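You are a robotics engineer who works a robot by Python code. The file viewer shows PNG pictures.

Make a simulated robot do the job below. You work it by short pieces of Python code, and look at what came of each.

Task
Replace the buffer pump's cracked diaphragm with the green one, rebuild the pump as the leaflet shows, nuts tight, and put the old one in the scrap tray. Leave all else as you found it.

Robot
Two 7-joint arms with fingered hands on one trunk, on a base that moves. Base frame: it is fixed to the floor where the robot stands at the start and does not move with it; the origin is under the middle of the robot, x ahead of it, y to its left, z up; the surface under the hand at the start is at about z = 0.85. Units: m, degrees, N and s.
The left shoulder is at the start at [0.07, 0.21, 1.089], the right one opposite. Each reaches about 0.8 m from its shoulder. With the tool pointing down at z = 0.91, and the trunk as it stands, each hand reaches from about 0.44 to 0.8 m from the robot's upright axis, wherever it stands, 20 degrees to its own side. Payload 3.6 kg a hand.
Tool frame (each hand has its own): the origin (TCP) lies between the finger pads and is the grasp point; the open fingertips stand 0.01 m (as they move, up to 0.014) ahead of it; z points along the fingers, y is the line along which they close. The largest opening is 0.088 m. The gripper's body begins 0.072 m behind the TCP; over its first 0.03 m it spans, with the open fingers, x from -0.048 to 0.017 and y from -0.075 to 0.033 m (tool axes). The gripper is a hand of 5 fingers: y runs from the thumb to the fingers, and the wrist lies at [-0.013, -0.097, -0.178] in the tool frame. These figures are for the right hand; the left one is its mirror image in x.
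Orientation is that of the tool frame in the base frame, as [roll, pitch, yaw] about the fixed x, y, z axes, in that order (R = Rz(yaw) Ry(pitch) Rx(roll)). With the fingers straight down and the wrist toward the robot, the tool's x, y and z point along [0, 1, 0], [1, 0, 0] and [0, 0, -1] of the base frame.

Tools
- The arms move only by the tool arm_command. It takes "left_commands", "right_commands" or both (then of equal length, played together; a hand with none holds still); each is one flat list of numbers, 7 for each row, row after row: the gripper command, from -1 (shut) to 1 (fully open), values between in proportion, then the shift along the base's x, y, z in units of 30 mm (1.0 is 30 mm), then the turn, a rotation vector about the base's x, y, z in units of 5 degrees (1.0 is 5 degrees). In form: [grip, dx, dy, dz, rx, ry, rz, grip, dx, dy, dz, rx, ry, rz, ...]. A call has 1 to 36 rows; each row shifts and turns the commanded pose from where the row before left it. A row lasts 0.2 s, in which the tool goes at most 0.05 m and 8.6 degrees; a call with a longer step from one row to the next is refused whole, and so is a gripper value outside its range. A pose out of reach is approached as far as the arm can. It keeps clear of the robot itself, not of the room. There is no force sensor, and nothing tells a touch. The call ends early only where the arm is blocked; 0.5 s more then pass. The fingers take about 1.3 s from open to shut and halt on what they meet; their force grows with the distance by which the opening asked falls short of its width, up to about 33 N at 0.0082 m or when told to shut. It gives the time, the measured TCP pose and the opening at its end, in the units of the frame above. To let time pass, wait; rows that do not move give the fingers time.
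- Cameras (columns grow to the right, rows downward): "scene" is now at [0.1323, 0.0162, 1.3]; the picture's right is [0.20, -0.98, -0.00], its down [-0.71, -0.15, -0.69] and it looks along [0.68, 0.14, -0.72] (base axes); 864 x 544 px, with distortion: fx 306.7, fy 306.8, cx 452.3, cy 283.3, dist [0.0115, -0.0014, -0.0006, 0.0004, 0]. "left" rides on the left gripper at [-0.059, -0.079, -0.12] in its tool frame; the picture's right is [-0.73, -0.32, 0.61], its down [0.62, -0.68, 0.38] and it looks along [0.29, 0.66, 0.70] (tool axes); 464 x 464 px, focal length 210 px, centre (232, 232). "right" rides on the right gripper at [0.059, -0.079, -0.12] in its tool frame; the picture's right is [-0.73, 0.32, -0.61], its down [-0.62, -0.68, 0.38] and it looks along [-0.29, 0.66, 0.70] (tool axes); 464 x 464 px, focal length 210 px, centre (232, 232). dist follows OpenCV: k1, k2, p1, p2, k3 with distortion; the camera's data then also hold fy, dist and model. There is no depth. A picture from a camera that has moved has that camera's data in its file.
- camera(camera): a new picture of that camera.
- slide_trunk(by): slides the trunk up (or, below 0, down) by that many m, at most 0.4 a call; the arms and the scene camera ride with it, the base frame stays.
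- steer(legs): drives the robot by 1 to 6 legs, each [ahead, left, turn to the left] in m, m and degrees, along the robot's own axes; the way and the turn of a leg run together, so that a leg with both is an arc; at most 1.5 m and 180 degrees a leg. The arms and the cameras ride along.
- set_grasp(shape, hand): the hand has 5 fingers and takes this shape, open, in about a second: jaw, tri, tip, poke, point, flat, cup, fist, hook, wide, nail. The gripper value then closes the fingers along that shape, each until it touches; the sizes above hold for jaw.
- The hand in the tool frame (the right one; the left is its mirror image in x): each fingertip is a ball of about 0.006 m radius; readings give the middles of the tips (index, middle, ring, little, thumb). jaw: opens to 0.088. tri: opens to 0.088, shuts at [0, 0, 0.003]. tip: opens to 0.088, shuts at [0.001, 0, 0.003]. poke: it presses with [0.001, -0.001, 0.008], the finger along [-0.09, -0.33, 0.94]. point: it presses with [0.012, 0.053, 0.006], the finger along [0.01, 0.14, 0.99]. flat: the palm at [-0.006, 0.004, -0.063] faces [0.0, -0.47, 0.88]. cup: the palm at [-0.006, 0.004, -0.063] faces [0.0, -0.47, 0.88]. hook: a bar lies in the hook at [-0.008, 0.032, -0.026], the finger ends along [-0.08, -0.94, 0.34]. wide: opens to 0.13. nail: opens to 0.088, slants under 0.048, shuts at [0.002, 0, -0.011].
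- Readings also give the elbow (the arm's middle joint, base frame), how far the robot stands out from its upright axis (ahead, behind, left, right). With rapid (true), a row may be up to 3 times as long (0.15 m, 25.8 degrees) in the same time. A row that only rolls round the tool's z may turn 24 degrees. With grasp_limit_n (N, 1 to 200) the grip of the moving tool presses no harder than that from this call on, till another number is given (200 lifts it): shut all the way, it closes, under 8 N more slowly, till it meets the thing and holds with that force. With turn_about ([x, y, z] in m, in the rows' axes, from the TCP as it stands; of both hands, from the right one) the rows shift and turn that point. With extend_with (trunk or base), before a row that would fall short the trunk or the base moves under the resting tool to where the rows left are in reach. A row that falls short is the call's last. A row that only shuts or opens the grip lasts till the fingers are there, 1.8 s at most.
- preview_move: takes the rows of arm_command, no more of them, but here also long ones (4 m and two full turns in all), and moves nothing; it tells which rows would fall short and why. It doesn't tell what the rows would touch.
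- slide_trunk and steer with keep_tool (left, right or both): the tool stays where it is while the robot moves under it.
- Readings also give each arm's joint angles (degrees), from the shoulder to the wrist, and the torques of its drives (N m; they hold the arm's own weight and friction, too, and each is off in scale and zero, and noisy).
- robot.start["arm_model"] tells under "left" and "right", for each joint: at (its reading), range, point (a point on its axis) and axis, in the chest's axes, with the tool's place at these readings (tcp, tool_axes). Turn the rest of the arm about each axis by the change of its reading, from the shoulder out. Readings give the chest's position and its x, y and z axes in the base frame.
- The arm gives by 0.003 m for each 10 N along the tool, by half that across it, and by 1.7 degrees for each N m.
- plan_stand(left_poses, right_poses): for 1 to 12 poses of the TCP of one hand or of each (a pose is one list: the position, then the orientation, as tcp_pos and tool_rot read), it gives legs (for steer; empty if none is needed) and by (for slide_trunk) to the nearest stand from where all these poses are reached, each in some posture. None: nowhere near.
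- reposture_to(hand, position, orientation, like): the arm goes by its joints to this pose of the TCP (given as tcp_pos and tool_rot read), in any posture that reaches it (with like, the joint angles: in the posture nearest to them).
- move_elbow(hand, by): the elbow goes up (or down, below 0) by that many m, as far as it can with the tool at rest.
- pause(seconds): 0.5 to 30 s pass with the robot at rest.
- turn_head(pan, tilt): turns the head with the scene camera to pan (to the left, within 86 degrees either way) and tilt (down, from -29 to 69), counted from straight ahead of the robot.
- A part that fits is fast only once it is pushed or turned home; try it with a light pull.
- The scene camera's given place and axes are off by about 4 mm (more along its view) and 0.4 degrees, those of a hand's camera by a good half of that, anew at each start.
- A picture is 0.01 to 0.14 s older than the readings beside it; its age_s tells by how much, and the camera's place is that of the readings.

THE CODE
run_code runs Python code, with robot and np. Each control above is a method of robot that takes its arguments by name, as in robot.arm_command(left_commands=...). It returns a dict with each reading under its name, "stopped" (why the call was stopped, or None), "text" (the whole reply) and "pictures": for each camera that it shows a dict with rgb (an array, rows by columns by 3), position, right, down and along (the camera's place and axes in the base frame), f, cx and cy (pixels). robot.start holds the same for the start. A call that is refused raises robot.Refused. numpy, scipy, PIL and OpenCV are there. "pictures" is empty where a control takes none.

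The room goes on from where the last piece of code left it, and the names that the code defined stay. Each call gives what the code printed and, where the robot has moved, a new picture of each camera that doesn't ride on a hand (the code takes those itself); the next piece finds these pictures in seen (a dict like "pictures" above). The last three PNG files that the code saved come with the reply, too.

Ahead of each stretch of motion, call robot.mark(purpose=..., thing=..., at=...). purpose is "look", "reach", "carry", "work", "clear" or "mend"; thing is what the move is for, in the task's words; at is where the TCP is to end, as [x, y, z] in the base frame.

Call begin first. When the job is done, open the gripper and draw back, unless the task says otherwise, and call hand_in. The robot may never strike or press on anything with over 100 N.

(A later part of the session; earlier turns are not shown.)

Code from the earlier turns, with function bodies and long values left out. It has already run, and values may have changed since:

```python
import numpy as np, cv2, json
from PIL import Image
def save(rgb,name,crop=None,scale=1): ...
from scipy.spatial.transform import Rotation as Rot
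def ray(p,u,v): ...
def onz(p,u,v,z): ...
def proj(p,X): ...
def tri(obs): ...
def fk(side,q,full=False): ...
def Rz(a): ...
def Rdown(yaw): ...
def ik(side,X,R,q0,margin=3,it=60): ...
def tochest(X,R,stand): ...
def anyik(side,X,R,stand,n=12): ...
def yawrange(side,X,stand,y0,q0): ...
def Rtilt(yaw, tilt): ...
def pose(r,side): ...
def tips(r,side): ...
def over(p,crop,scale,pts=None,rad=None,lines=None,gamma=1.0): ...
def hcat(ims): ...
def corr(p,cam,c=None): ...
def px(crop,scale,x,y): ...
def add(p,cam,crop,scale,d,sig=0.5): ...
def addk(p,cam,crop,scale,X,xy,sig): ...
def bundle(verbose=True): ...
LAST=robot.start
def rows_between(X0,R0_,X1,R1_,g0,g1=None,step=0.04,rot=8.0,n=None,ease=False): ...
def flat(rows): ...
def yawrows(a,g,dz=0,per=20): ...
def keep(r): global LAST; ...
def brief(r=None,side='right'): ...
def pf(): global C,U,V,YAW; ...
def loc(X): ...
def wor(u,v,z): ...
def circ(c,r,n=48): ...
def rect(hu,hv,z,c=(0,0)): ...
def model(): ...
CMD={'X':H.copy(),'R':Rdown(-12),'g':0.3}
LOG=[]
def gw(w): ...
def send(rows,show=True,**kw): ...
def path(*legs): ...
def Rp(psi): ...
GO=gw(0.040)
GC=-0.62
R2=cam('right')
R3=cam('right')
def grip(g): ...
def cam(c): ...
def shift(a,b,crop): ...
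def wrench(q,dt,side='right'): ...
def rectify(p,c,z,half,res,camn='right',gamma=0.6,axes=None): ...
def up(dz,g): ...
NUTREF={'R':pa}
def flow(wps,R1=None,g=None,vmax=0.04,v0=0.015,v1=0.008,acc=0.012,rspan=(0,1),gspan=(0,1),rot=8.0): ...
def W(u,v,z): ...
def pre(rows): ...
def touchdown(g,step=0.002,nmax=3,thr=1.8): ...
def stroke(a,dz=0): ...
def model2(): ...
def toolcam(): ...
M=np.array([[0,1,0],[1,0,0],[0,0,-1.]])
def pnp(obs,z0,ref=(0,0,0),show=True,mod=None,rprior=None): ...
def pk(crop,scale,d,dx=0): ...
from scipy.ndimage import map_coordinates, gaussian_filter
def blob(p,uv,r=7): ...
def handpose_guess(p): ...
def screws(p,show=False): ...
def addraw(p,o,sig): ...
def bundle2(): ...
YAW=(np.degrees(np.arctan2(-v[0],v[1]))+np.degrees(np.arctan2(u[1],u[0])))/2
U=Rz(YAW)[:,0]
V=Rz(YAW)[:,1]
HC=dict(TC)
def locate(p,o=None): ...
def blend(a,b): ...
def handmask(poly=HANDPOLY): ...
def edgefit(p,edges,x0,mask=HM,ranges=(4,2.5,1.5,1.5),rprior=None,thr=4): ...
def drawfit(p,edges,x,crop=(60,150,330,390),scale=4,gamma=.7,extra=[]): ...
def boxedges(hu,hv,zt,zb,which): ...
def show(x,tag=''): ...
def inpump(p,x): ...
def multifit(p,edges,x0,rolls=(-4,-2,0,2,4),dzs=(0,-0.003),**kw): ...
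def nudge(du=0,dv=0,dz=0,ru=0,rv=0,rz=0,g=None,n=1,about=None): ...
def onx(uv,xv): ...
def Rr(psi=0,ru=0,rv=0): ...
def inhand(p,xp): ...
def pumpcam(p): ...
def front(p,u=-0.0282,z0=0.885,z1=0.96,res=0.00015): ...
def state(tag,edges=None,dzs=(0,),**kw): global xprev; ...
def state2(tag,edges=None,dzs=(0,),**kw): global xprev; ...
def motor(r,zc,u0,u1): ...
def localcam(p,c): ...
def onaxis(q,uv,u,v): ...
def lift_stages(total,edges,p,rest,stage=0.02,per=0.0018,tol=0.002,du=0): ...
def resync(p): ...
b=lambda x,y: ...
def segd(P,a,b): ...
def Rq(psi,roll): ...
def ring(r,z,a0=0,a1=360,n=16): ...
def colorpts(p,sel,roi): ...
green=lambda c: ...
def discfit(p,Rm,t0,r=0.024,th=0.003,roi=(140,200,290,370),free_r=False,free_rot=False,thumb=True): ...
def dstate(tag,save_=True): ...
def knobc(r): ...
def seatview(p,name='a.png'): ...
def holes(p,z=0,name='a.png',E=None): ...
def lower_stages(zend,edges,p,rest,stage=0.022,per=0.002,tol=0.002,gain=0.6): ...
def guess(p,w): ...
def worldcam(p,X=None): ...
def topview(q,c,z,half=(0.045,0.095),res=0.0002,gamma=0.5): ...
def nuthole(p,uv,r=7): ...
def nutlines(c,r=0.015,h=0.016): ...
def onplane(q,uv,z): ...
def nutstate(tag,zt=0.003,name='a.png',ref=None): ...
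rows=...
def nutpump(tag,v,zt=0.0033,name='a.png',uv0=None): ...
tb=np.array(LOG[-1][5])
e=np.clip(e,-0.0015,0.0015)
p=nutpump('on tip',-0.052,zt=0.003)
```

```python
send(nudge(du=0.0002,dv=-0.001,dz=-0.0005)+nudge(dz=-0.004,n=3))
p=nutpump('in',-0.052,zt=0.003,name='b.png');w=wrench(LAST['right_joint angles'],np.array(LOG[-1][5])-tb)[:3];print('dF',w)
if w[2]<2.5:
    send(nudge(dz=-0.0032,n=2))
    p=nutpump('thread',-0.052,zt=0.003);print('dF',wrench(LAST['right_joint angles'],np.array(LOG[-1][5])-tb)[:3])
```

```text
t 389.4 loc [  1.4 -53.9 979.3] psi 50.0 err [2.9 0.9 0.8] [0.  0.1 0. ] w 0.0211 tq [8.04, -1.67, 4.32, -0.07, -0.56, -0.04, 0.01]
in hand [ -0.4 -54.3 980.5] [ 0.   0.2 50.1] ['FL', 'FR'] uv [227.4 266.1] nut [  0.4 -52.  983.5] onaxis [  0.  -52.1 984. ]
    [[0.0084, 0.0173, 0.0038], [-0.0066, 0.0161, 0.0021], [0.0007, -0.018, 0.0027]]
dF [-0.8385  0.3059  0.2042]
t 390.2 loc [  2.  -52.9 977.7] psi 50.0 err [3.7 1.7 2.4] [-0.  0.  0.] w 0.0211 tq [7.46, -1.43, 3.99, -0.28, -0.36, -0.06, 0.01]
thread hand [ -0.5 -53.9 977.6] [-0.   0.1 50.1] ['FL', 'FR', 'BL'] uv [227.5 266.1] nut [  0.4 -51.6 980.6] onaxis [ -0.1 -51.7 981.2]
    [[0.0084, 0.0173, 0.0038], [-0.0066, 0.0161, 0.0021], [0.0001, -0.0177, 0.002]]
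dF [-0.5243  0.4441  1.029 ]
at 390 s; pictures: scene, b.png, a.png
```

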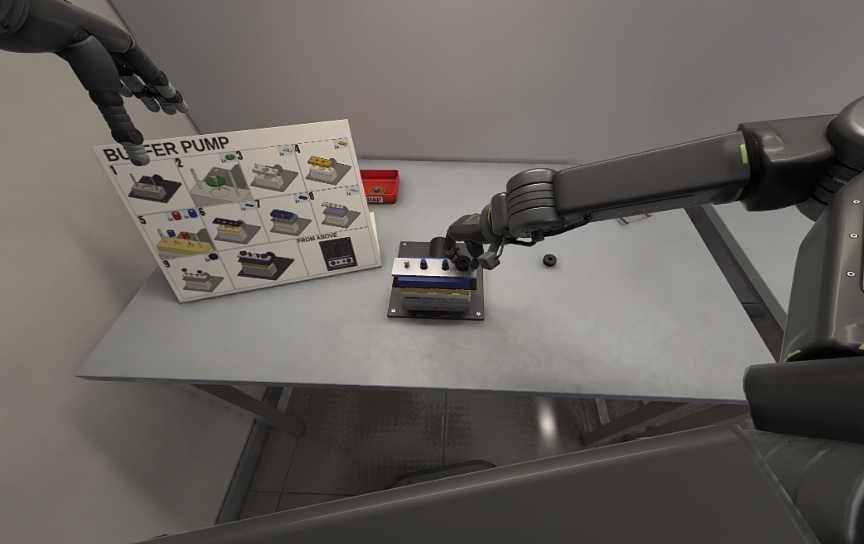

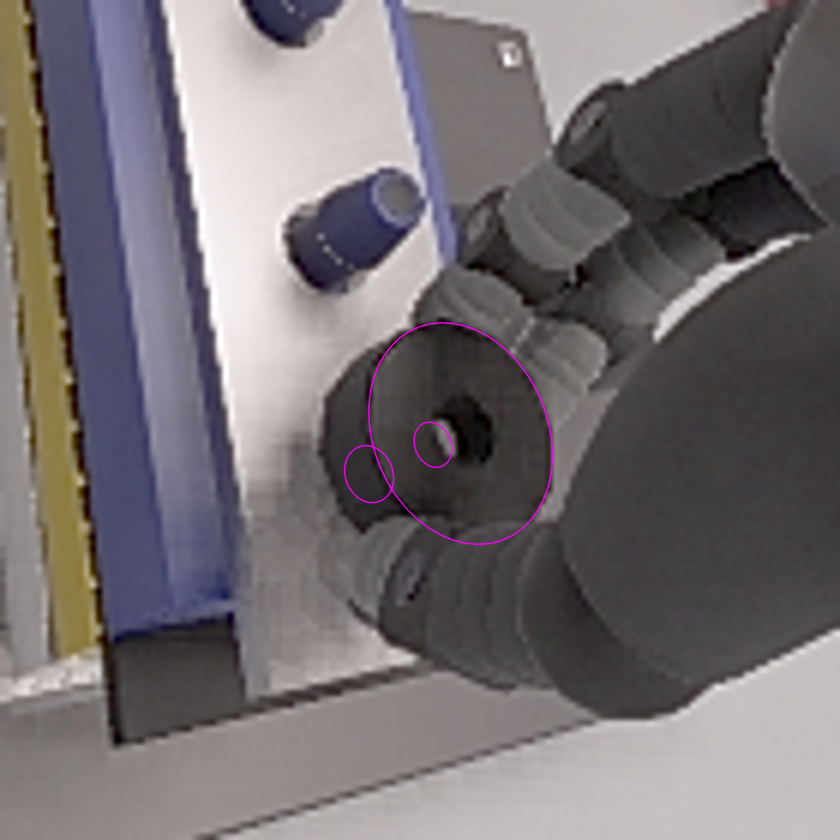

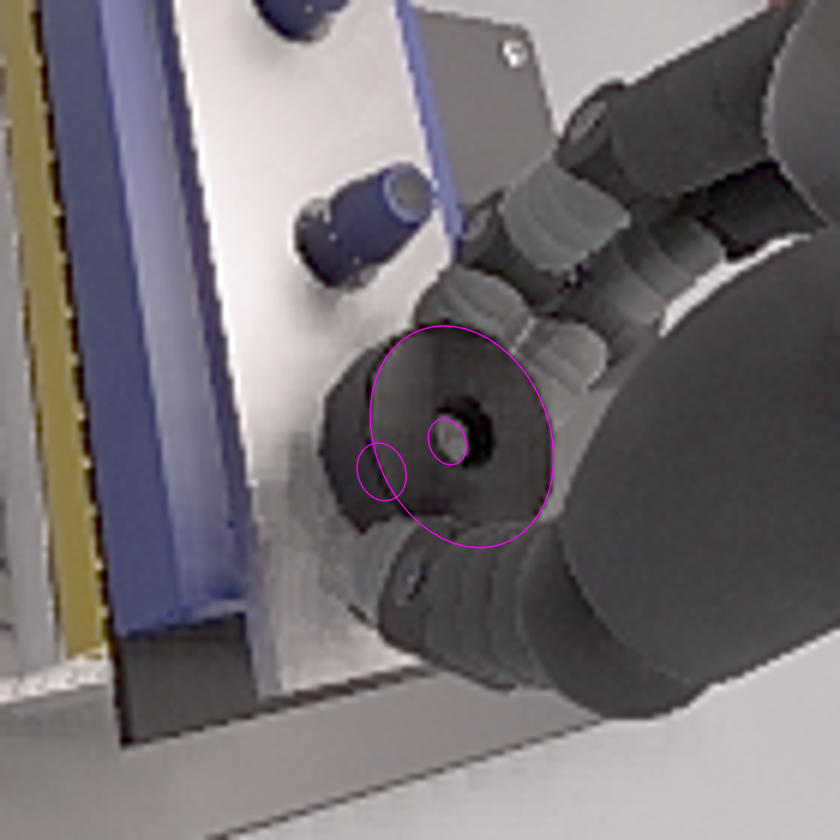

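```python
robot.mark(purpose="work",thing="right nut",at=list(map(float,wor(0,-0.052,0.9745))))
print('cmd',np.round(loc(CMD['X'])*1000,1))
def turn(a,off,dz=0,g=None,per=22):
    """yaw by a about a vertical axis that lies at off (u,v) from the TCP"""
    g=CMD['g'] if g is None else g;n=int(np.ceil(abs(a)/per-1e-6));o=off[0]*U+off[1]*V;rows=[];prev=np.zeros(3)
    for i in range(n):
        d=o-Rz(a*(i+1)/n)@o+np.array([0,0,dz*(i+1)/n]);rows.append([g,*((d-prev)/0.03),0,0,a/n/5]);prev=d
    return rows
send(nudge(dz=-0.0015))
p=nutpump('press',-0.052,zt=0.003,name='b.png');print('dF',wrench(LAST['right_joint angles'],np.array(LOG[-1][5])-tb)[:3])
rows=yawrows(-110,GC,per=22)
print(Rz(10)@np.array([1,0,0.]))
try:
    rows2=turn(-110,(0.0004,0.0012),dz=-0.0004);pre(rows2);rows=rows2
except Exception as ex: print('plain',ex)
send(rows)
p=nutpump('stroke 1',-0.052,zt=0.003)
```

```text
cmd [ -1.2 -55.4 975.3]
t 390.9 loc [  2.2 -53.  977.2] psi 50.0 err [3.9 1.6 3.4] [-0.  0.  0.] w 0.0215 tq [7.1, -0.76, 3.56, -0.16, -0.47, 0.22, 0.0]
press hand [ -0.5 -54.  977.5] [-0.   0.  50.1] ['FL', 'FR'] uv [227.7 266. ] nut [  0.7 -51.6 980.5] onaxis [ -0.1 -51.8 981.4]
    [[0.0062, 0.0173, 0.0029], [-0.0068, 0.0148, 0.0029], [-0.0002, -0.0169, 0.002]]
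dF [-0.5569  1.4938  1.6425]
[0.9848 0.1736 0.    ]
t 392.5 loc [ -0.6 -52.5 976.2] psi -59.7 err [1.4 0.6 2.8] [0.1 0.  0.3] w 0.0209 tq [9.1, 0.72, 2.62, -2.51, -1.68, -0.1, 0.16]
stroke 1 hand [  1.7 -53.3 971.3] [  0.    0.1 -59.6] ['FR', 'BR'] uv [229.8 267.5] nut [  1.8 -56.4 974.3] onaxis [  2.2 -52.2 979.1]
    [[0.0066, 0.0162, 0.0027], [-0.007, 0.0168, 0.0023], [-0.0024, -0.0172, 0.0022]]
at 393 s; pictures: scene, b.png, a.png
```

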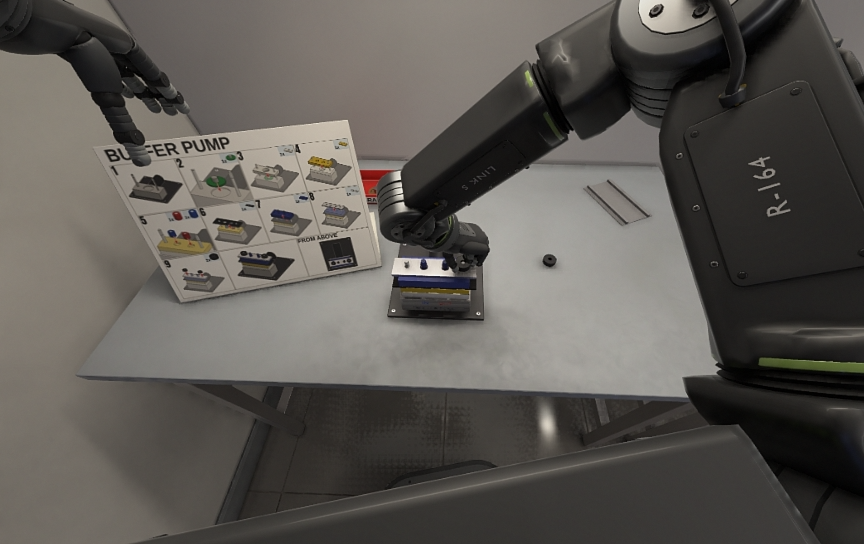

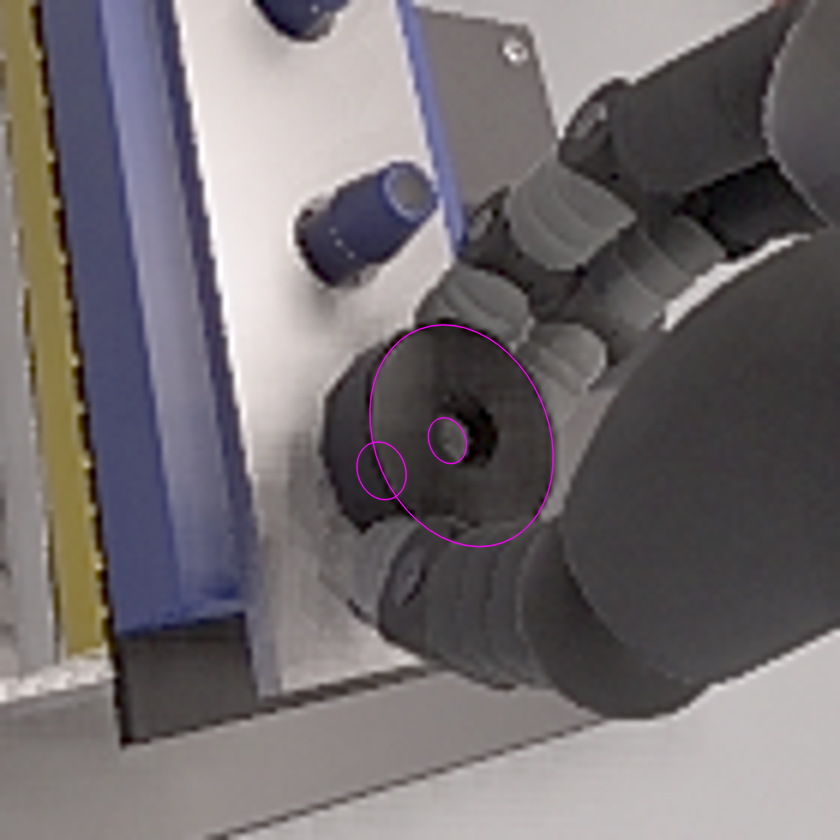

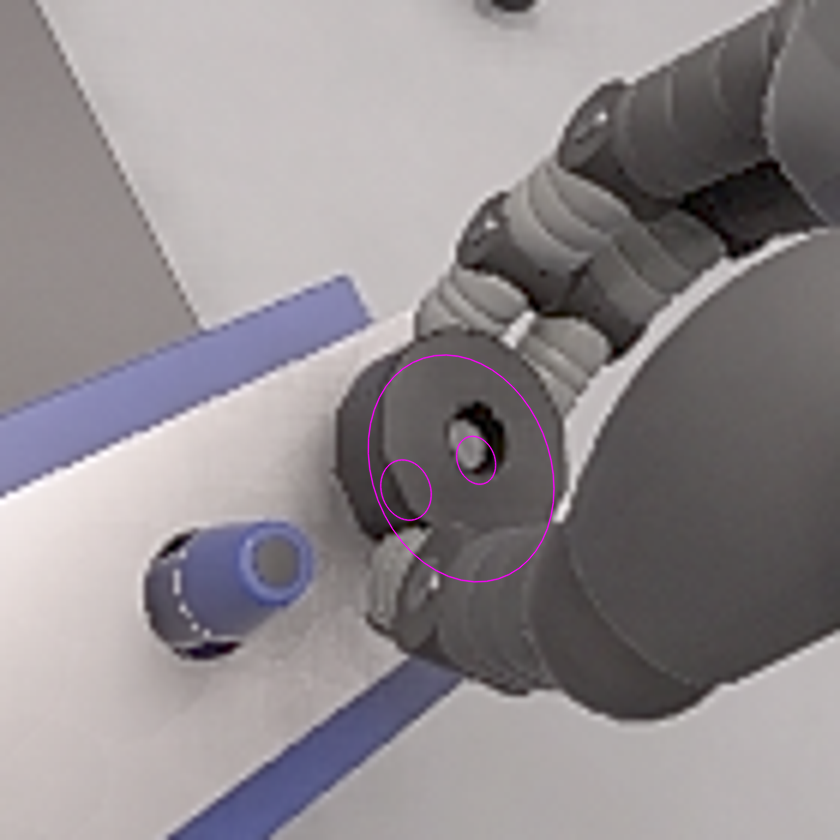

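```python
t1=np.array(LOG[-1][5]);q1_=LAST['right_joint angles']
send(grip(GO));print('load was',np.round(wrench(q1_,t1-np.array(LOG[-1][5])),2))
def hv(tag,name=None):
    p=cam('right');q=dict(HC);q['rgb']=p['rgb']
    im=over(q,(180,215,280,315),6,lines=[circ([0,0,0.003],0.0143),circ([0,0,0.003],0.0042)],gamma=0.5);p['im']=im
    if name: Image.fromarray(im).save(name)
    return p
pa=hv('-60')
send(yawrows(110,GO,per=22))
pb=nutpump('open +50',-0.052,name=None);pb2=hv('50')
Image.fromarray(np.hstack([pa['im'],pb2['im']])).save('a.png')
```

```text
t 394.9 loc [  2.3 -51.1 973.4] psi -59.8 err [ 4.5  1.3 -0. ] [-0.2  0.   0.2] w 0.0392 tq [9.08, 1.06, 2.74, -0.8, -0.31, 0.27, 0.03]
load was [-6.79 -0.55  2.52  0.11  0.11 -0.14]
t 396.6 loc [  1.7 -53.4 973.3] psi 50.3 err [ 3.4 -0.8 -0.1] [0.2 0.1 0.3] w 0.0392 tq [8.42, -1.88, 4.42, -0.21, -0.19, -0.13, -0.02]
open +50 hand [ -0.7 -53.5 975.1] [ 0.2  0.1 50.4] ['FL', 'FR'] uv [230.2 265.9] nut [  2.6 -51.2 978.4] onaxis [ -0.  -51.9 981.5]
    [[0.007, 0.0253, 0.0025], [-0.0071, 0.0253, 0.0027], [-0.001, -0.0261, 0.0029]]
at 397 s; pictures: scene, a.png
```

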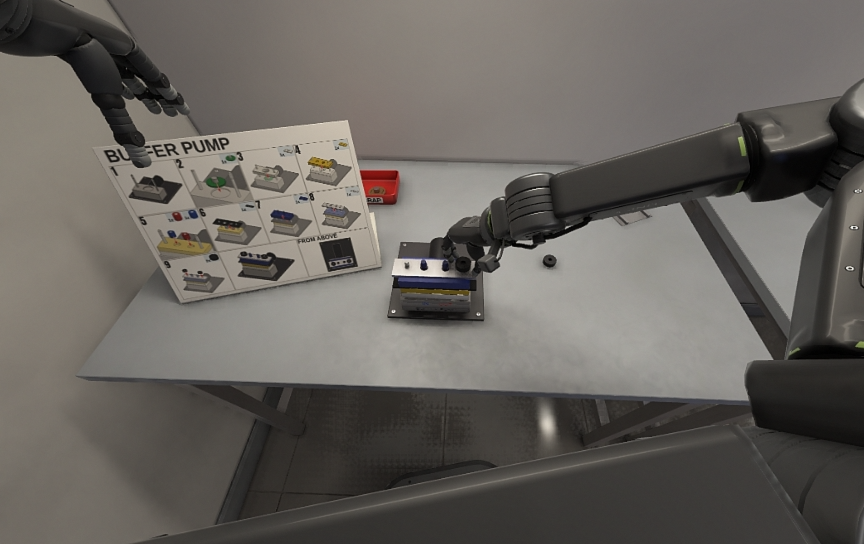

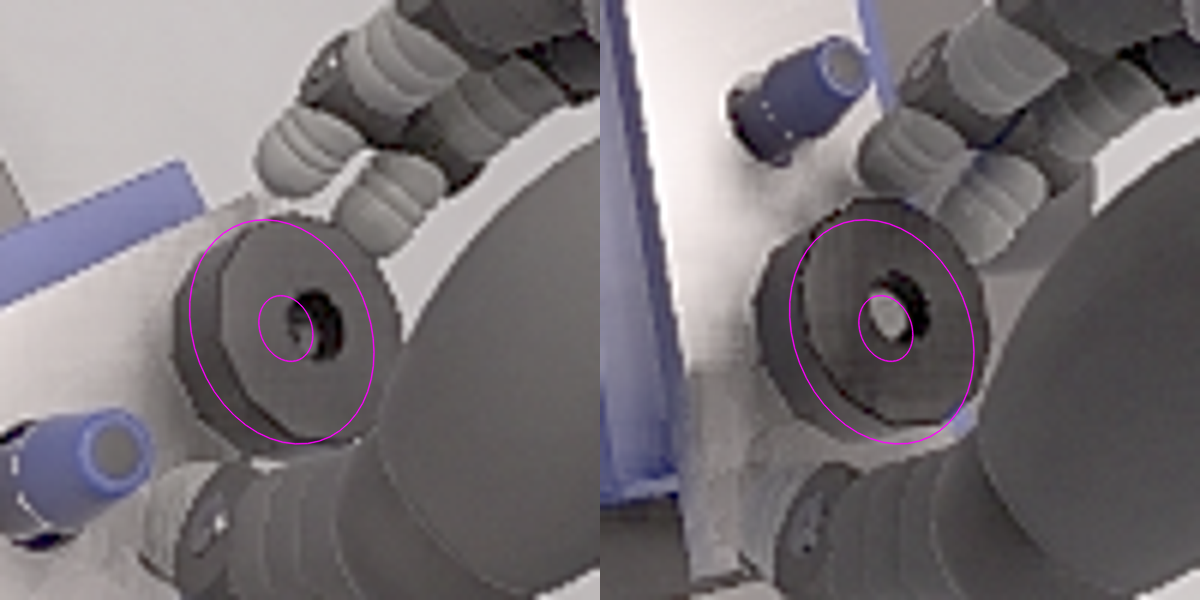

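```python
def srows(a,sh,dz,g,per=22):
    n=int(np.ceil(abs(a)/per-1e-6));d=(sh[0]*U+sh[1]*V+np.array([0,0,dz]))/n/0.03
    return [[g,*d,0,0,a/n/5]]*n
SH={'R':np.array([-0.0022,-0.0016])}
def tight_stroke(side,back=True,dz=-0.00038,a=110,gc=None,**kw):
    gc=GC if gc is None else gc
    rows=(grip(GO)+srows(a,-SH[side]*a/110,0,GO) if back else [])+grip(gc)+srows(-a,SH[side]*a/110,dz,gc)
    send(rows,**kw)
send(nudge(du=-0.0001,dv=0.0005,dz=0.0022,g=GO),show=False)
tight_stroke('R',back=False);ims=[hv('')['im']]
for i in range(3):
    tight_stroke('R');ims.append(hv('')['im'])
Image.fromarray(np.vstack([np.hstack(ims[:2]),np.hstack(ims[2:])])).save('a.png')
print([LAST['right_fingertips'][i] for i in (0,1,4)])
```

```text
t 400.4 loc [ -2.2 -52.8 976.7] psi -59.8 err [2.2 1.2 1.5] [ 0.  -0.1  0.2] w 0.0232 tq [9.84, 0.97, 2.42, -2.02, -0.75, 0.69, 0.02]
t 405.2 loc [ -1.5 -51.7 975. ] psi -59.8 err [3.2 2.1 0.2] [ 0.2 -0.2  0.2] w 0.0239 tq [8.87, 1.22, 2.28, -0.31, 0.81, 0.72, -0.05]
t 410.1 loc [ -0.7 -53.  974.5] psi -60.0 err [3.7 0.7 0. ] [0.4 0.  0. ] w 0.0227 tq [8.92, 1.2, 1.7, -0.8, -0.09, 0.86, 0.0]
t 415.1 loc [ -0.9 -52.2 973.6] psi -59.9 err [ 3.6  1.5 -0.5] [ 0.1 -0.1  0.1] w 0.0223 tq [8.0, 1.07, 2.15, -0.26, 0.66, 0.8, -0.04]
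[[0.0079, 0.0171, 0.0025], [-0.0076, 0.0167, 0.0036], [0.0021, -0.0176, 0.0018]]
at 415 s; pictures: scene, a.png
```

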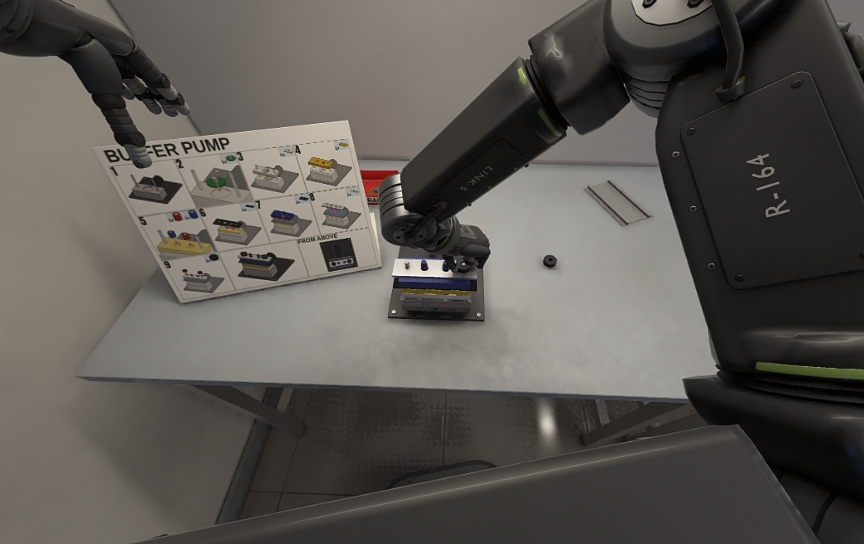

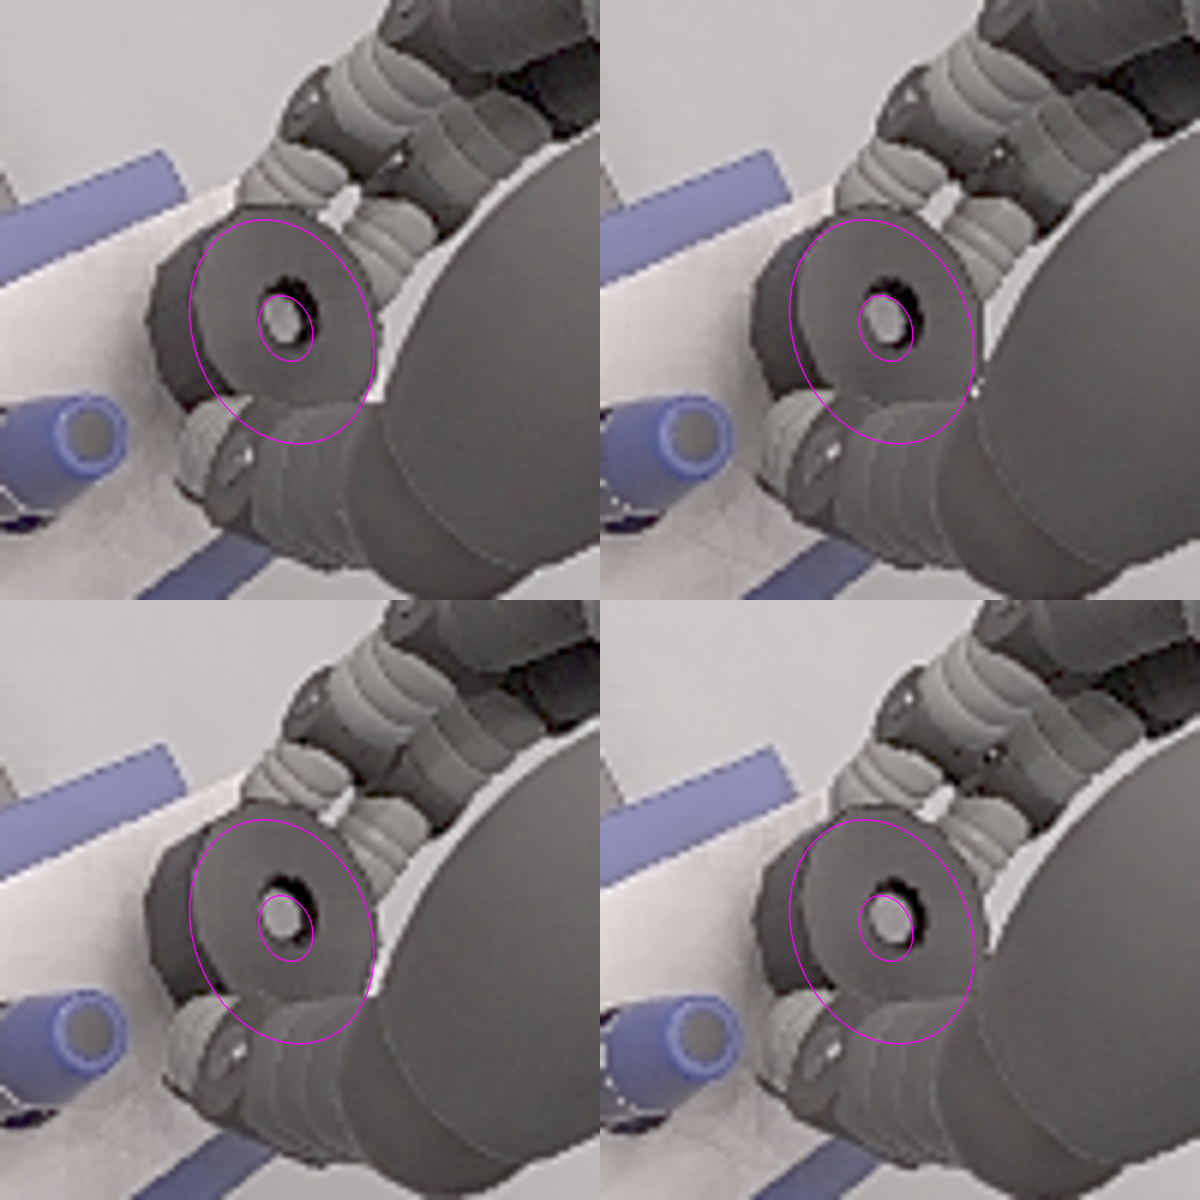

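```python
ims=[]
for i in range(5):
    tight_stroke('R',dz=-0.0002);ims.append(hv('')['im']);print('   ',[LAST['right_fingertips'][i] for i in (0,1,4)])
    if abs(LAST['right_joint torques'][-1])>0.2: break
ims=[cv2.resize(i,(400,400),interpolation=cv2.INTER_AREA) for i in ims];ims+=[ims[0]*0]*(6-len(ims))
Image.fromarray(np.vstack([np.hstack(ims[:3]),np.hstack(ims[3:])])).save('a.png')
```

```text
t 420.1 loc [ -1.1 -52.7 973.6] psi -59.6 err [ 3.3  1.1 -0.3] [-0.1 -0.   0.4] w 0.0216 tq [9.16, 0.8, 3.08, -0.98, 0.04, 0.45, -0.05]
    [[0.0063, 0.017, 0.0034], [-0.0075, 0.0153, 0.0031], [0.0005, -0.0186, 0.0021]]
t 424.9 loc [ -1.2 -52.7 973.3] psi -59.6 err [ 3.2  1.1 -0.4] [ 0.3 -0.   0.4] w 0.0225 tq [9.55, 1.07, 2.25, -1.11, -0.16, 0.89, 0.09]
    [[0.0084, 0.0177, 0.0029], [-0.0081, 0.0158, 0.0028], [0.0005, -0.0186, 0.0021]]
t 429.8 loc [ -1.5 -51.8 975.4] psi -59.8 err [3.1 2.  1.9] [0.2 0.2 0.2] w 0.0248 tq [9.38, 1.22, 2.27, -0.84, 0.05, 0.9, 0.04]
    [[0.0075, 0.0184, 0.0027], [-0.0069, 0.0176, 0.0024], [0.0011, -0.0173, 0.0019]]
t 434.8 loc [ -2.4 -52.3 973.2] psi -59.5 err [ 2.1  1.7 -0.1] [0.1 0.1 0.5] w 0.0213 tq [10.12, 1.12, 2.58, -1.67, -0.43, 0.81, 0.05]
    [[0.0078, 0.0173, 0.0032], [-0.0074, 0.015, 0.0026], [-0.0002, -0.0175, 0.0021]]
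t 439.9 loc [ -2.  -53.4 973.8] psi -59.6 err [2.3 0.6 0.7] [0.1 0.  0.4] w 0.0219 tq [9.4, 0.67, 2.68, -1.34, -0.32, 0.55, 0.08]
    [[0.0078, 0.0173, 0.0032], [-0.0066, 0.0161, 0.0035], [-0.0002, -0.0175, 0.0021]]
at 440 s; pictures: scene, a.png
```

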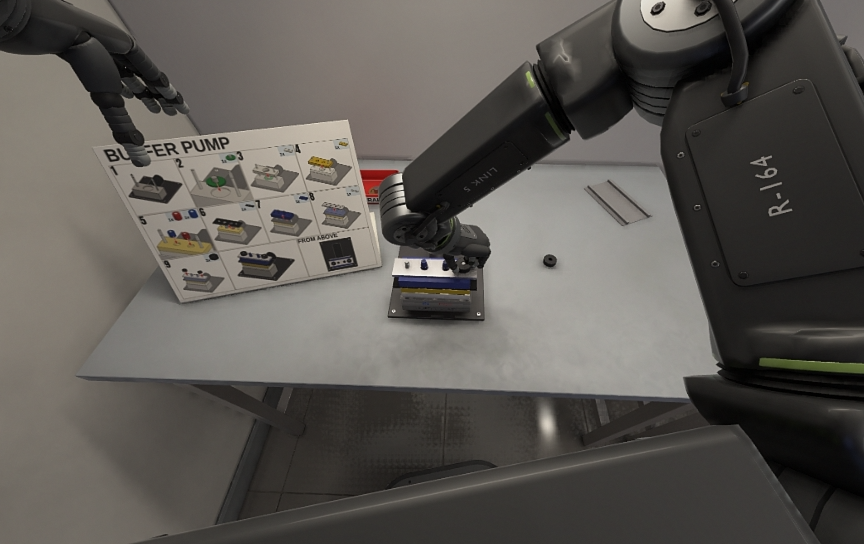

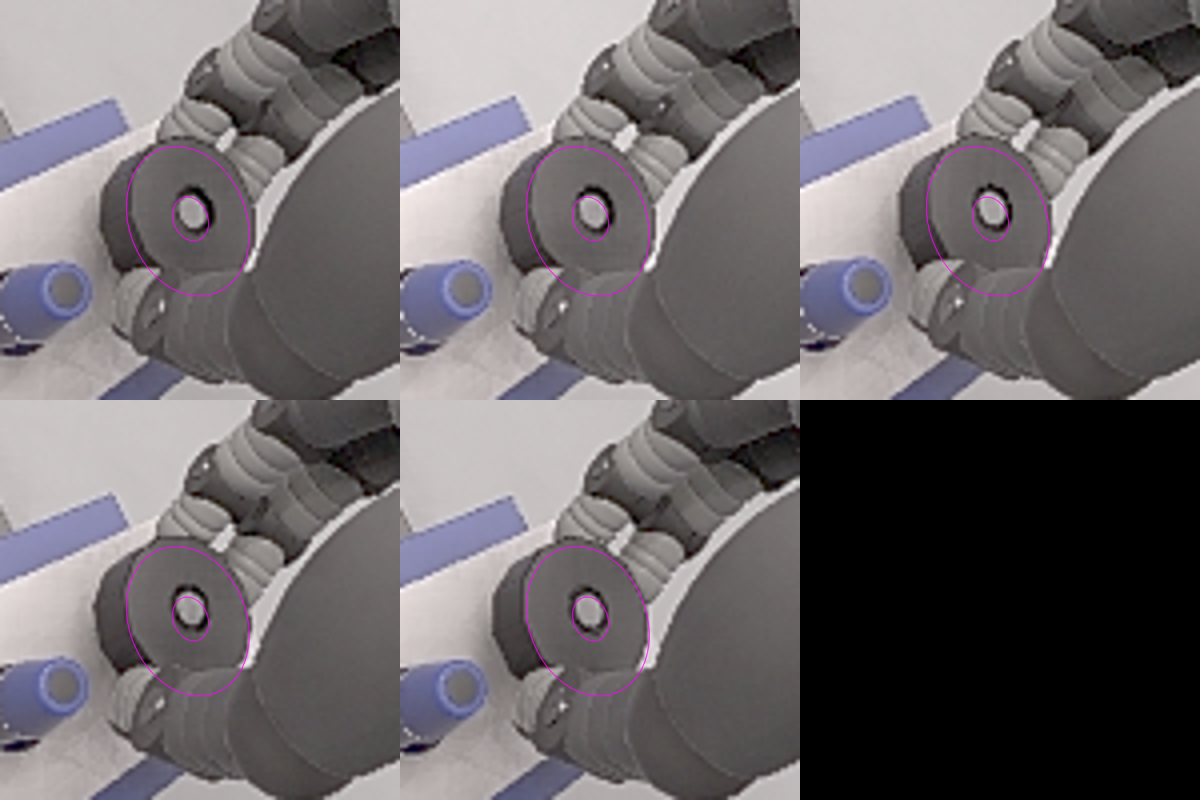

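```python
ims=[]
for i in range(2):
    tight_stroke('R',dz=0);p=hv('');ims.append(p['im']);print('   ',[LAST['right_fingertips'][i] for i in (0,1,4)])
    if abs(LAST['right_joint torques'][-1])>0.17: break
for k in ('R1','R2','R3','R4','R5'):
    r=globals()[k].get('r');print(k,None if r is None else (r['time'],r['right_tool_rot'],r['right_grip_width']))
def hvi(p):
    q=dict(HC);q['rgb']=p['rgb'];return over(q,(180,215,280,315),6,gamma=0.5)
ims=(ims+[ims[0]*0])[:2]+[hvi(R2),hvi(R3)]
Image.fromarray(np.vstack([np.hstack(ims[:2]),np.hstack(ims[2:])])).save('a.png')
```

```text
t 445.2 loc [ -0.8 -53.  973.7] psi -59.7 err [3.6 0.7 0.6] [ 0.1 -0.1  0.3] w 0.0224 tq [8.22, 0.85, 2.43, 0.03, 1.13, 0.77, 0.02]
    [[0.0078, 0.0161, 0.0034], [-0.0067, 0.0176, 0.003], [-0.0029, -0.0189, 0.0018]]
t 450.3 loc [ -3.1 -56.3 974.6] psi -59.9 err [ 0.6 -2.   1.5] [-0.4 -0.3  0.1] w 0.0166 tq [11.67, 0.67, 4.92, -3.89, -2.58, -0.39, 0.26]
    [[0.0078, 0.0161, 0.0034], [-0.007, 0.0122, 0.0023], [-0.0097, -0.0114, -0.0002]]
Traceback (most recent call last):
  File "code141", line 7, in <module>
    r=globals()[k].get('r');print(k,None if r is None else (r['time'],r['right_tool_rot'],r['right_grip_width']))
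                                                            ~^^^^^^^^
KeyError: 'time'
at 450 s; pictures: scene
```

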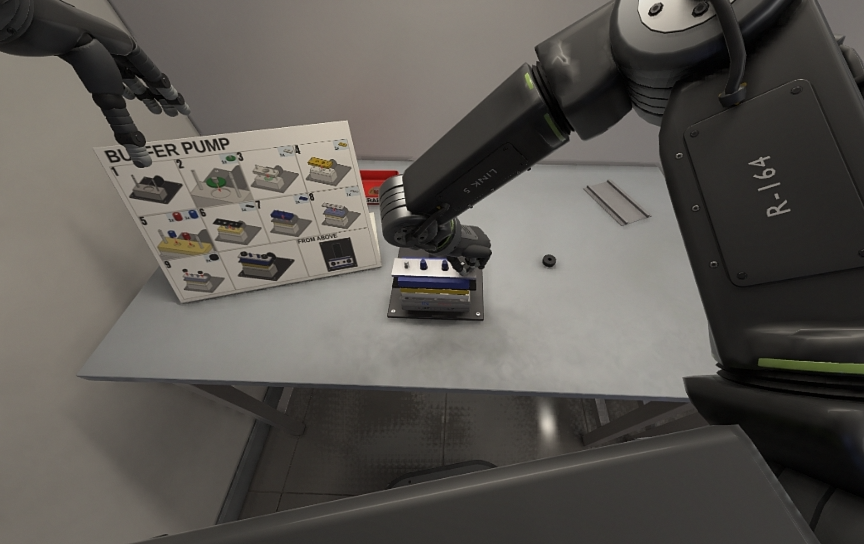

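```python
def hvi(p):
    q=dict(HC);q['rgb']=p['rgb'];return over(q,(180,215,280,315),6,gamma=0.5)
ii=(ims+[ims[0]*0])[:2]+[hvi(R2),hvi(R3)]
Image.fromarray(np.vstack([np.hstack(ii[:2]),np.hstack(ii[2:])])).save('a.png')
print(np.round(wrench(LAST['right_joint angles'],np.array(LOG[-1][5])-np.array([9.08,1.06,2.74,-0.8,-0.31,0.27,0.03])),2))
```

```text
[-9.7  -4.25 -2.57  0.1   0.17 -0.23]
at 450 s; pictures: a.png
```

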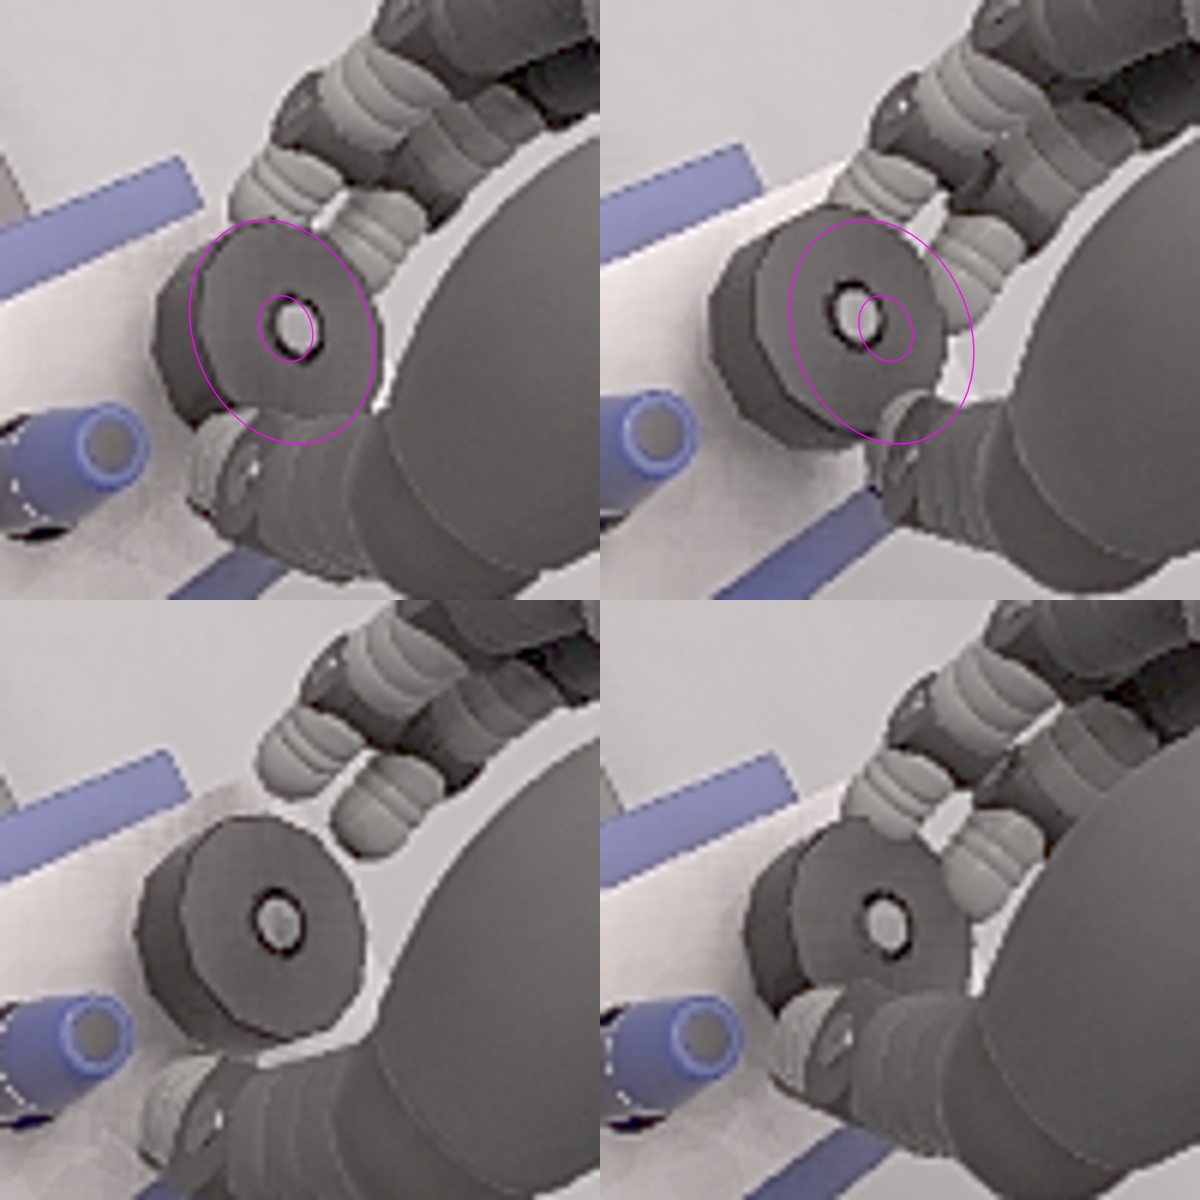

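```python
send(grip(GO))
def poly12(phi,R,z,c):
    a=np.radians(phi+30*np.arange(13));return np.stack([c[0]+R*np.cos(a),c[1]+R*np.sin(a),0*a+z],1)
def nutphase(p,c0=None,zt=0.003,hb=0.0108,draw=False):
    """angle of a corner of the nut, in the hand frame and in the pump frame (mod 30)"""
    img=gaussian_filter(255*(p['rgb'].mean(2)/255.)**0.7,0.4)
    if c0 is None:
        best=None
        for du in np.arange(-6,6.1,0.5):
            for dv in np.arange(-6,8.1,0.5):
                a=np.radians(np.r_[np.arange(95,200,8)]);e=np.stack([np.cos(a),np.sin(a),0*a],1);c=np.array([du/1000,dv/1000,zt])
                f=lambda Pn:map_coordinates(img,proj(HC,Pn)[:,::-1].T,order=1)
                s=(f(c-[0,0,hb]+e*0.0156)-f(c-[0,0,hb]+e*0.0132)).mean()
                a=np.radians(np.arange(0,360,20));e=np.stack([np.cos(a),np.sin(a),0*a],1)
                s+=(f(c+e*0.0056)-f(c+e*0.0038)).mean()*1.5
                if best is None or s>best[0]: best=(s,c)
        c0=best[1]
    arcs=[(np.arange(72,205,2.5),zt-hb,1),(np.arange(75,200,2.5),zt,-1),(np.r_[np.arange(-95,45,2.5)],zt,1)]
    tipuv=proj(HC,np.array(p['r']['right_fingertips'])[[0,1,4]]@M)
    data=[]
    for k,(A,z,sg) in enumerate(arcs):
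        for a in A:
            e=np.array([np.cos(np.radians(a)),np.sin(np.radians(a)),0]);rr=np.arange(0.0122,0.0166,0.0001)
            uv=proj(HC,np.array([c0[0],c0[1],z])+rr[:,None]*e)
            d=np.linalg.norm(tipuv-uv[21],axis=1)
            if d[2]<14 or d[:2].min()<8.5: continue
            pr=map_coordinates(img,uv[:,::-1].T,order=3,prefilter=False);g=sg*(pr[6:]-pr[:-6]);j=np.argmax(g)
            if j in(0,len(g)-1) or g[j]<(8 if sg>0 else 4): continue
            data.append((k,a,rr[j+3]*1000))
    D=np.array(data);res=[]
    for phi in np.arange(0,30,0.5):
        t=np.radians((D[:,1]-phi)%30-15);sh=14.3*(np.cos(np.radians(15))/np.cos(t)-0.977)*0.75
        r_=0
        for k in range(3):
            m=D[:,0]==k
            if m.sum()<10: continue
            a=np.radians(D[m,1]);A=np.stack([a*0+1,np.cos(a),np.sin(a)],1);y=D[m,2]-sh[m]
            e=y-A@np.linalg.lstsq(A,y,rcond=None)[0];w=1/(1+(e/0.3)**2)
            e=y-A@np.linalg.lstsq(A*w[:,None],y*w,rcond=None)[0];r_+=np.log1p((e/0.15)**2).sum()
        res.append(r_)
    res=np.array(res);ph=np.arange(0,30,0.5)[res.argmin()];psi=p['r']['right_tool_rot'][2]-90-YAW
    print('   phase hand %.1f pump %.1f  psi %.1f contrast %.1f n %d centre'%(ph,(ph+psi)%30,psi,res.max()-res.min(),len(D)),np.round(c0[:2]*1000,1))
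    q=dict(HC);q['rgb']=p['rgb'];p['im']=over(q,(190,230,265,305),8,pts=np.vstack([poly12(ph,0.0146,zt,c0),poly12(ph,0.0146,zt-hb,c0)[2:7]]),gamma=0.5)
    return (ph+psi)%30
p=cam('right');PT0=p;nutphase(p)
R2c=dict(R2);R2c['r']={'right_fingertips':LAST['right_fingertips'],'right_tool_rot':[180,0,90+YAW-60]};nutphase(R2c)
nutphase(pa)
Image.fromarray(np.hstack([p['im'],R2c['im']])).save('a.png')
```

```text
t 452.4 loc [ -1.6 -53.3 976.3] psi -59.8 err [2.7 0.6 3.2] [-0.  -0.2  0.2] w 0.0395 tq [8.85, 1.17, 2.8, -0.94, -0.33, 0.32, 0.01]
   phase hand 15.5 pump 15.7  psi -59.8 contrast 94.1 n 133 centre [-0.5  2. ]
   phase hand 29.0 pump 29.0  psi -60.0 contrast 93.9 n 131 centre [0. 1.]
   phase hand 12.0 pump 12.2  psi -59.8 contrast 103.7 n 125 centre [ 3.  -3.5]
at 452 s; pictures: scene, a.png
```

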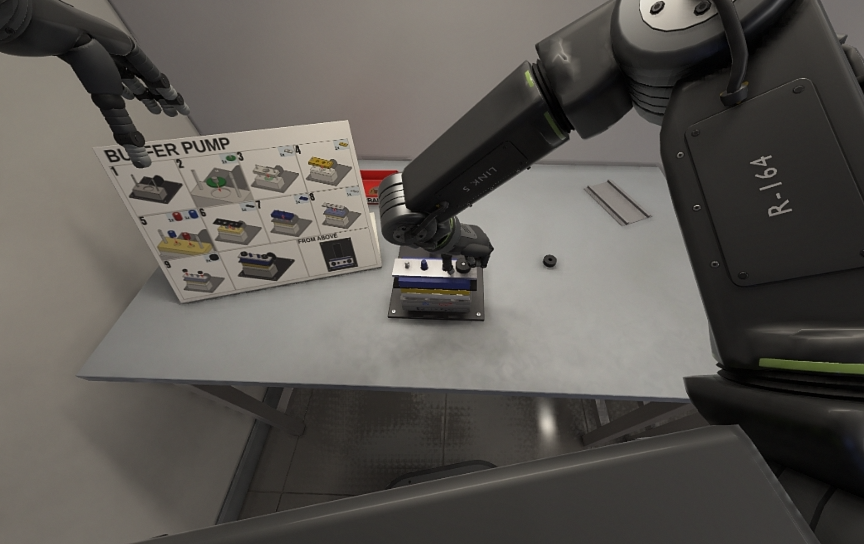

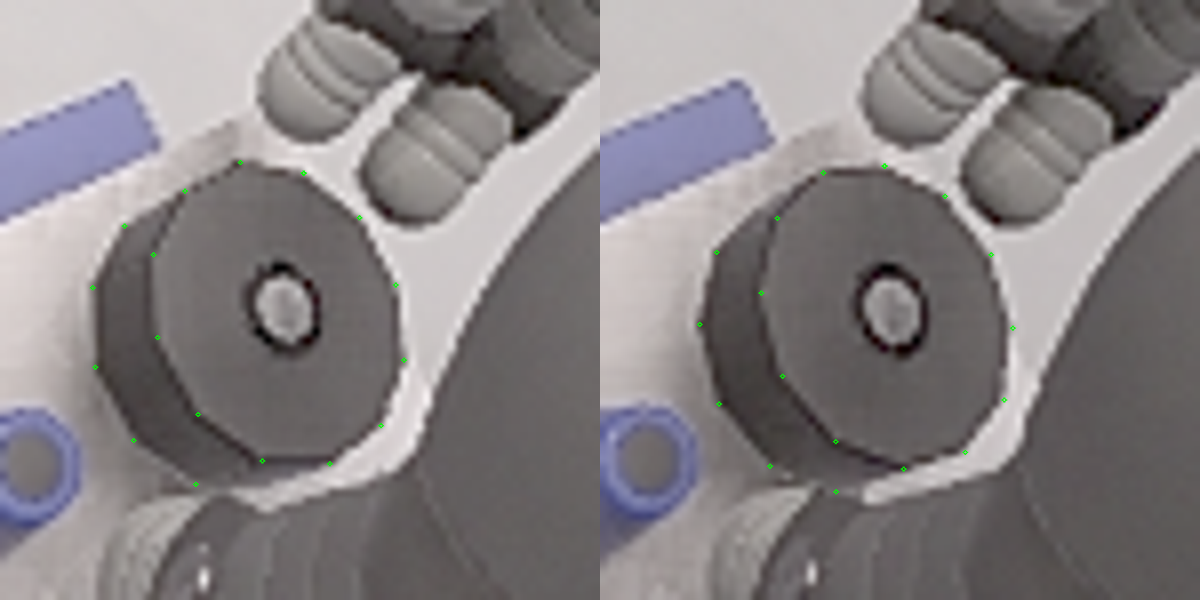

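```python
T60=np.array(LOG[-1][5])
send(srows(45,-SH['R']*45/110+0.0018*np.array([0.57,0.82]),-0.0005,GO,per=23)+grip(GC))
tb=np.array(LOG[-1][5]);ims=[]
p=cam('right');nutphase(p);ims.append(p['im']);print('   ',[LAST['right_fingertips'][i] for i in (0,1,4)])
for i in range(2):
    send(srows(-15,SH['R']*15/110,0,GC,per=8))
    p=cam('right');nutphase(p);ims.append(p['im']);print('   ',[LAST['right_fingertips'][i] for i in (0,1,4)],np.round(wrench(LAST['right_joint angles'],np.array(LOG[-1][5])-tb),2))
Image.fromarray(np.hstack(ims)).resize((1350,450),Image.LANCZOS).save('a.png')
```

```text
t 454.6 loc [  0.5 -51.2 975.4] psi -15.2 err [2.9 0.6 2.8] [-0.  -0.1 -0.2] w 0.0236 tq [8.93, -0.1, 2.8, -1.28, -0.62, 0.59, 0.0]
   phase hand 1.0 pump 15.8  psi -15.2 contrast 44.0 n 74 centre [ 1. -1.]
    [[0.0072, 0.0152, 0.0029], [-0.0068, 0.0166, 0.0035], [0.0009, -0.0179, 0.0022]]
t 455.7 loc [ -0.4 -50.1 974.5] psi -29.5 err [2.6 2.  1.9] [ 0.2 -0.3  0.5] w 0.0236 tq [8.05, 0.96, 1.94, -0.38, 0.63, 1.12, -0.03]
   phase hand 17.0 pump 17.5  psi -29.5 contrast 57.7 n 83 centre [ 1.  -2.5]
    [[0.0073, 0.0155, 0.0032], [-0.0068, 0.0166, 0.0035], [-0.0024, -0.018, 0.0019]] [ 5.12  2.99 -1.49 -0.02 -0.18  0.27]
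t 456.7 loc [  0.1 -49.8 974.3] psi -44.1 err [3.5 2.4 1.7] [-0.1 -0.4  0.9] w 0.023 tq [7.81, 1.08, 1.81, 0.11, 1.66, 1.05, 0.06]
   phase hand 25.0 pump 10.9  psi -44.1 contrast 55.1 n 77 centre [ 1.5 -3. ]
    [[0.0082, 0.0152, 0.0034], [-0.0069, 0.0174, 0.0032], [-0.0019, -0.0179, 0.001]] [ 8.6   2.33 -1.3  -0.12 -0.36  0.61]
at 457 s; pictures: scene, a.png
```

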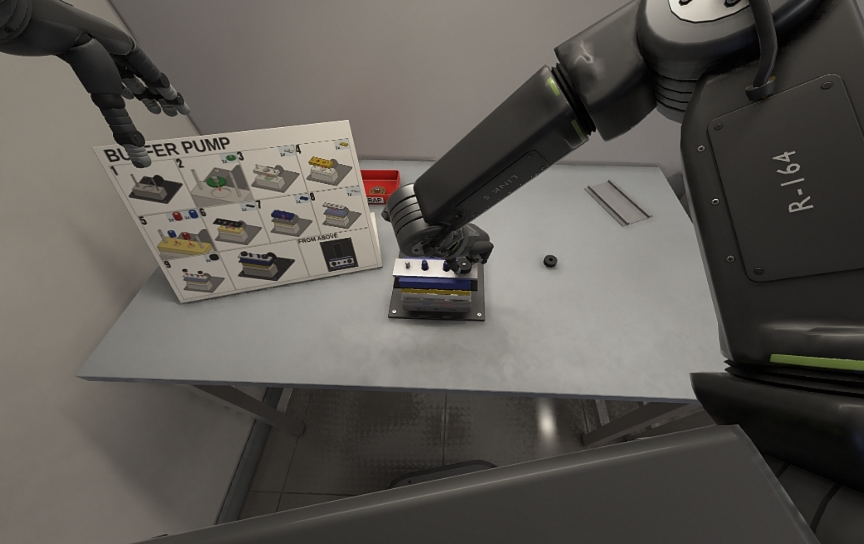

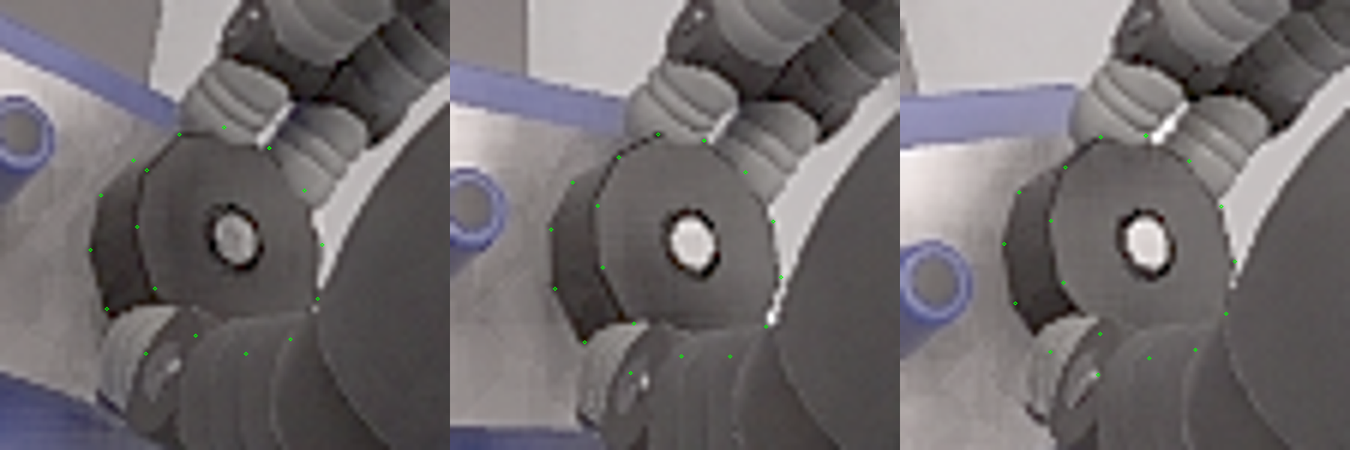

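```python
ims=[]
send(srows(-15,SH['R']*15/110,0,GC,per=8))
p=cam('right');nutphase(p);ims.append(p['im']);print('   ',[LAST['right_fingertips'][i] for i in (0,1,4)]);tl=np.array(LOG[-1][5]);el=LOG[-1][3].copy()
send(grip(GO))
p=cam('right');nutphase(p);ims.append(p['im']);PT1=p
print('load',np.round(wrench(LAST['right_joint angles'],tl-np.array(LOG[-1][5])),2),np.round(el-LOG[-1][3],2))
Image.fromarray(np.hstack(ims)).save('a.png')
```

```text
t 457.6 loc [  0.  -50.4 974.4] psi -59.2 err [3.6 1.9 1.8] [ 0.  -0.1  0.8] w 0.0227 tq [7.34, 0.88, 1.75, 0.95, 2.23, 1.08, 0.07]
   phase hand 26.5 pump 27.3  psi -59.2 contrast 51.6 n 76 centre [ 1.5 -2.5]
    [[0.0082, 0.0152, 0.0034], [-0.0069, 0.0174, 0.0032], [-0.0012, -0.0184, 0.0025]]
t 459.2 loc [ -1.8 -52.7 972.9] psi -59.8 err [1.3 0.  0.3] [-0.   0.1  0.2] w 0.0399 tq [9.0, 1.01, 2.91, -1.14, -0.24, 0.36, 0.0]
   phase hand 26.0 pump 26.2  psi -59.8 contrast 98.3 n 133 centre [1.5 0. ]
load [ 9.9   2.18 -0.62 -0.07 -0.23  0.63] [ 0.06 -0.19  0.6 ]
at 459 s; pictures: scene, a.png
```

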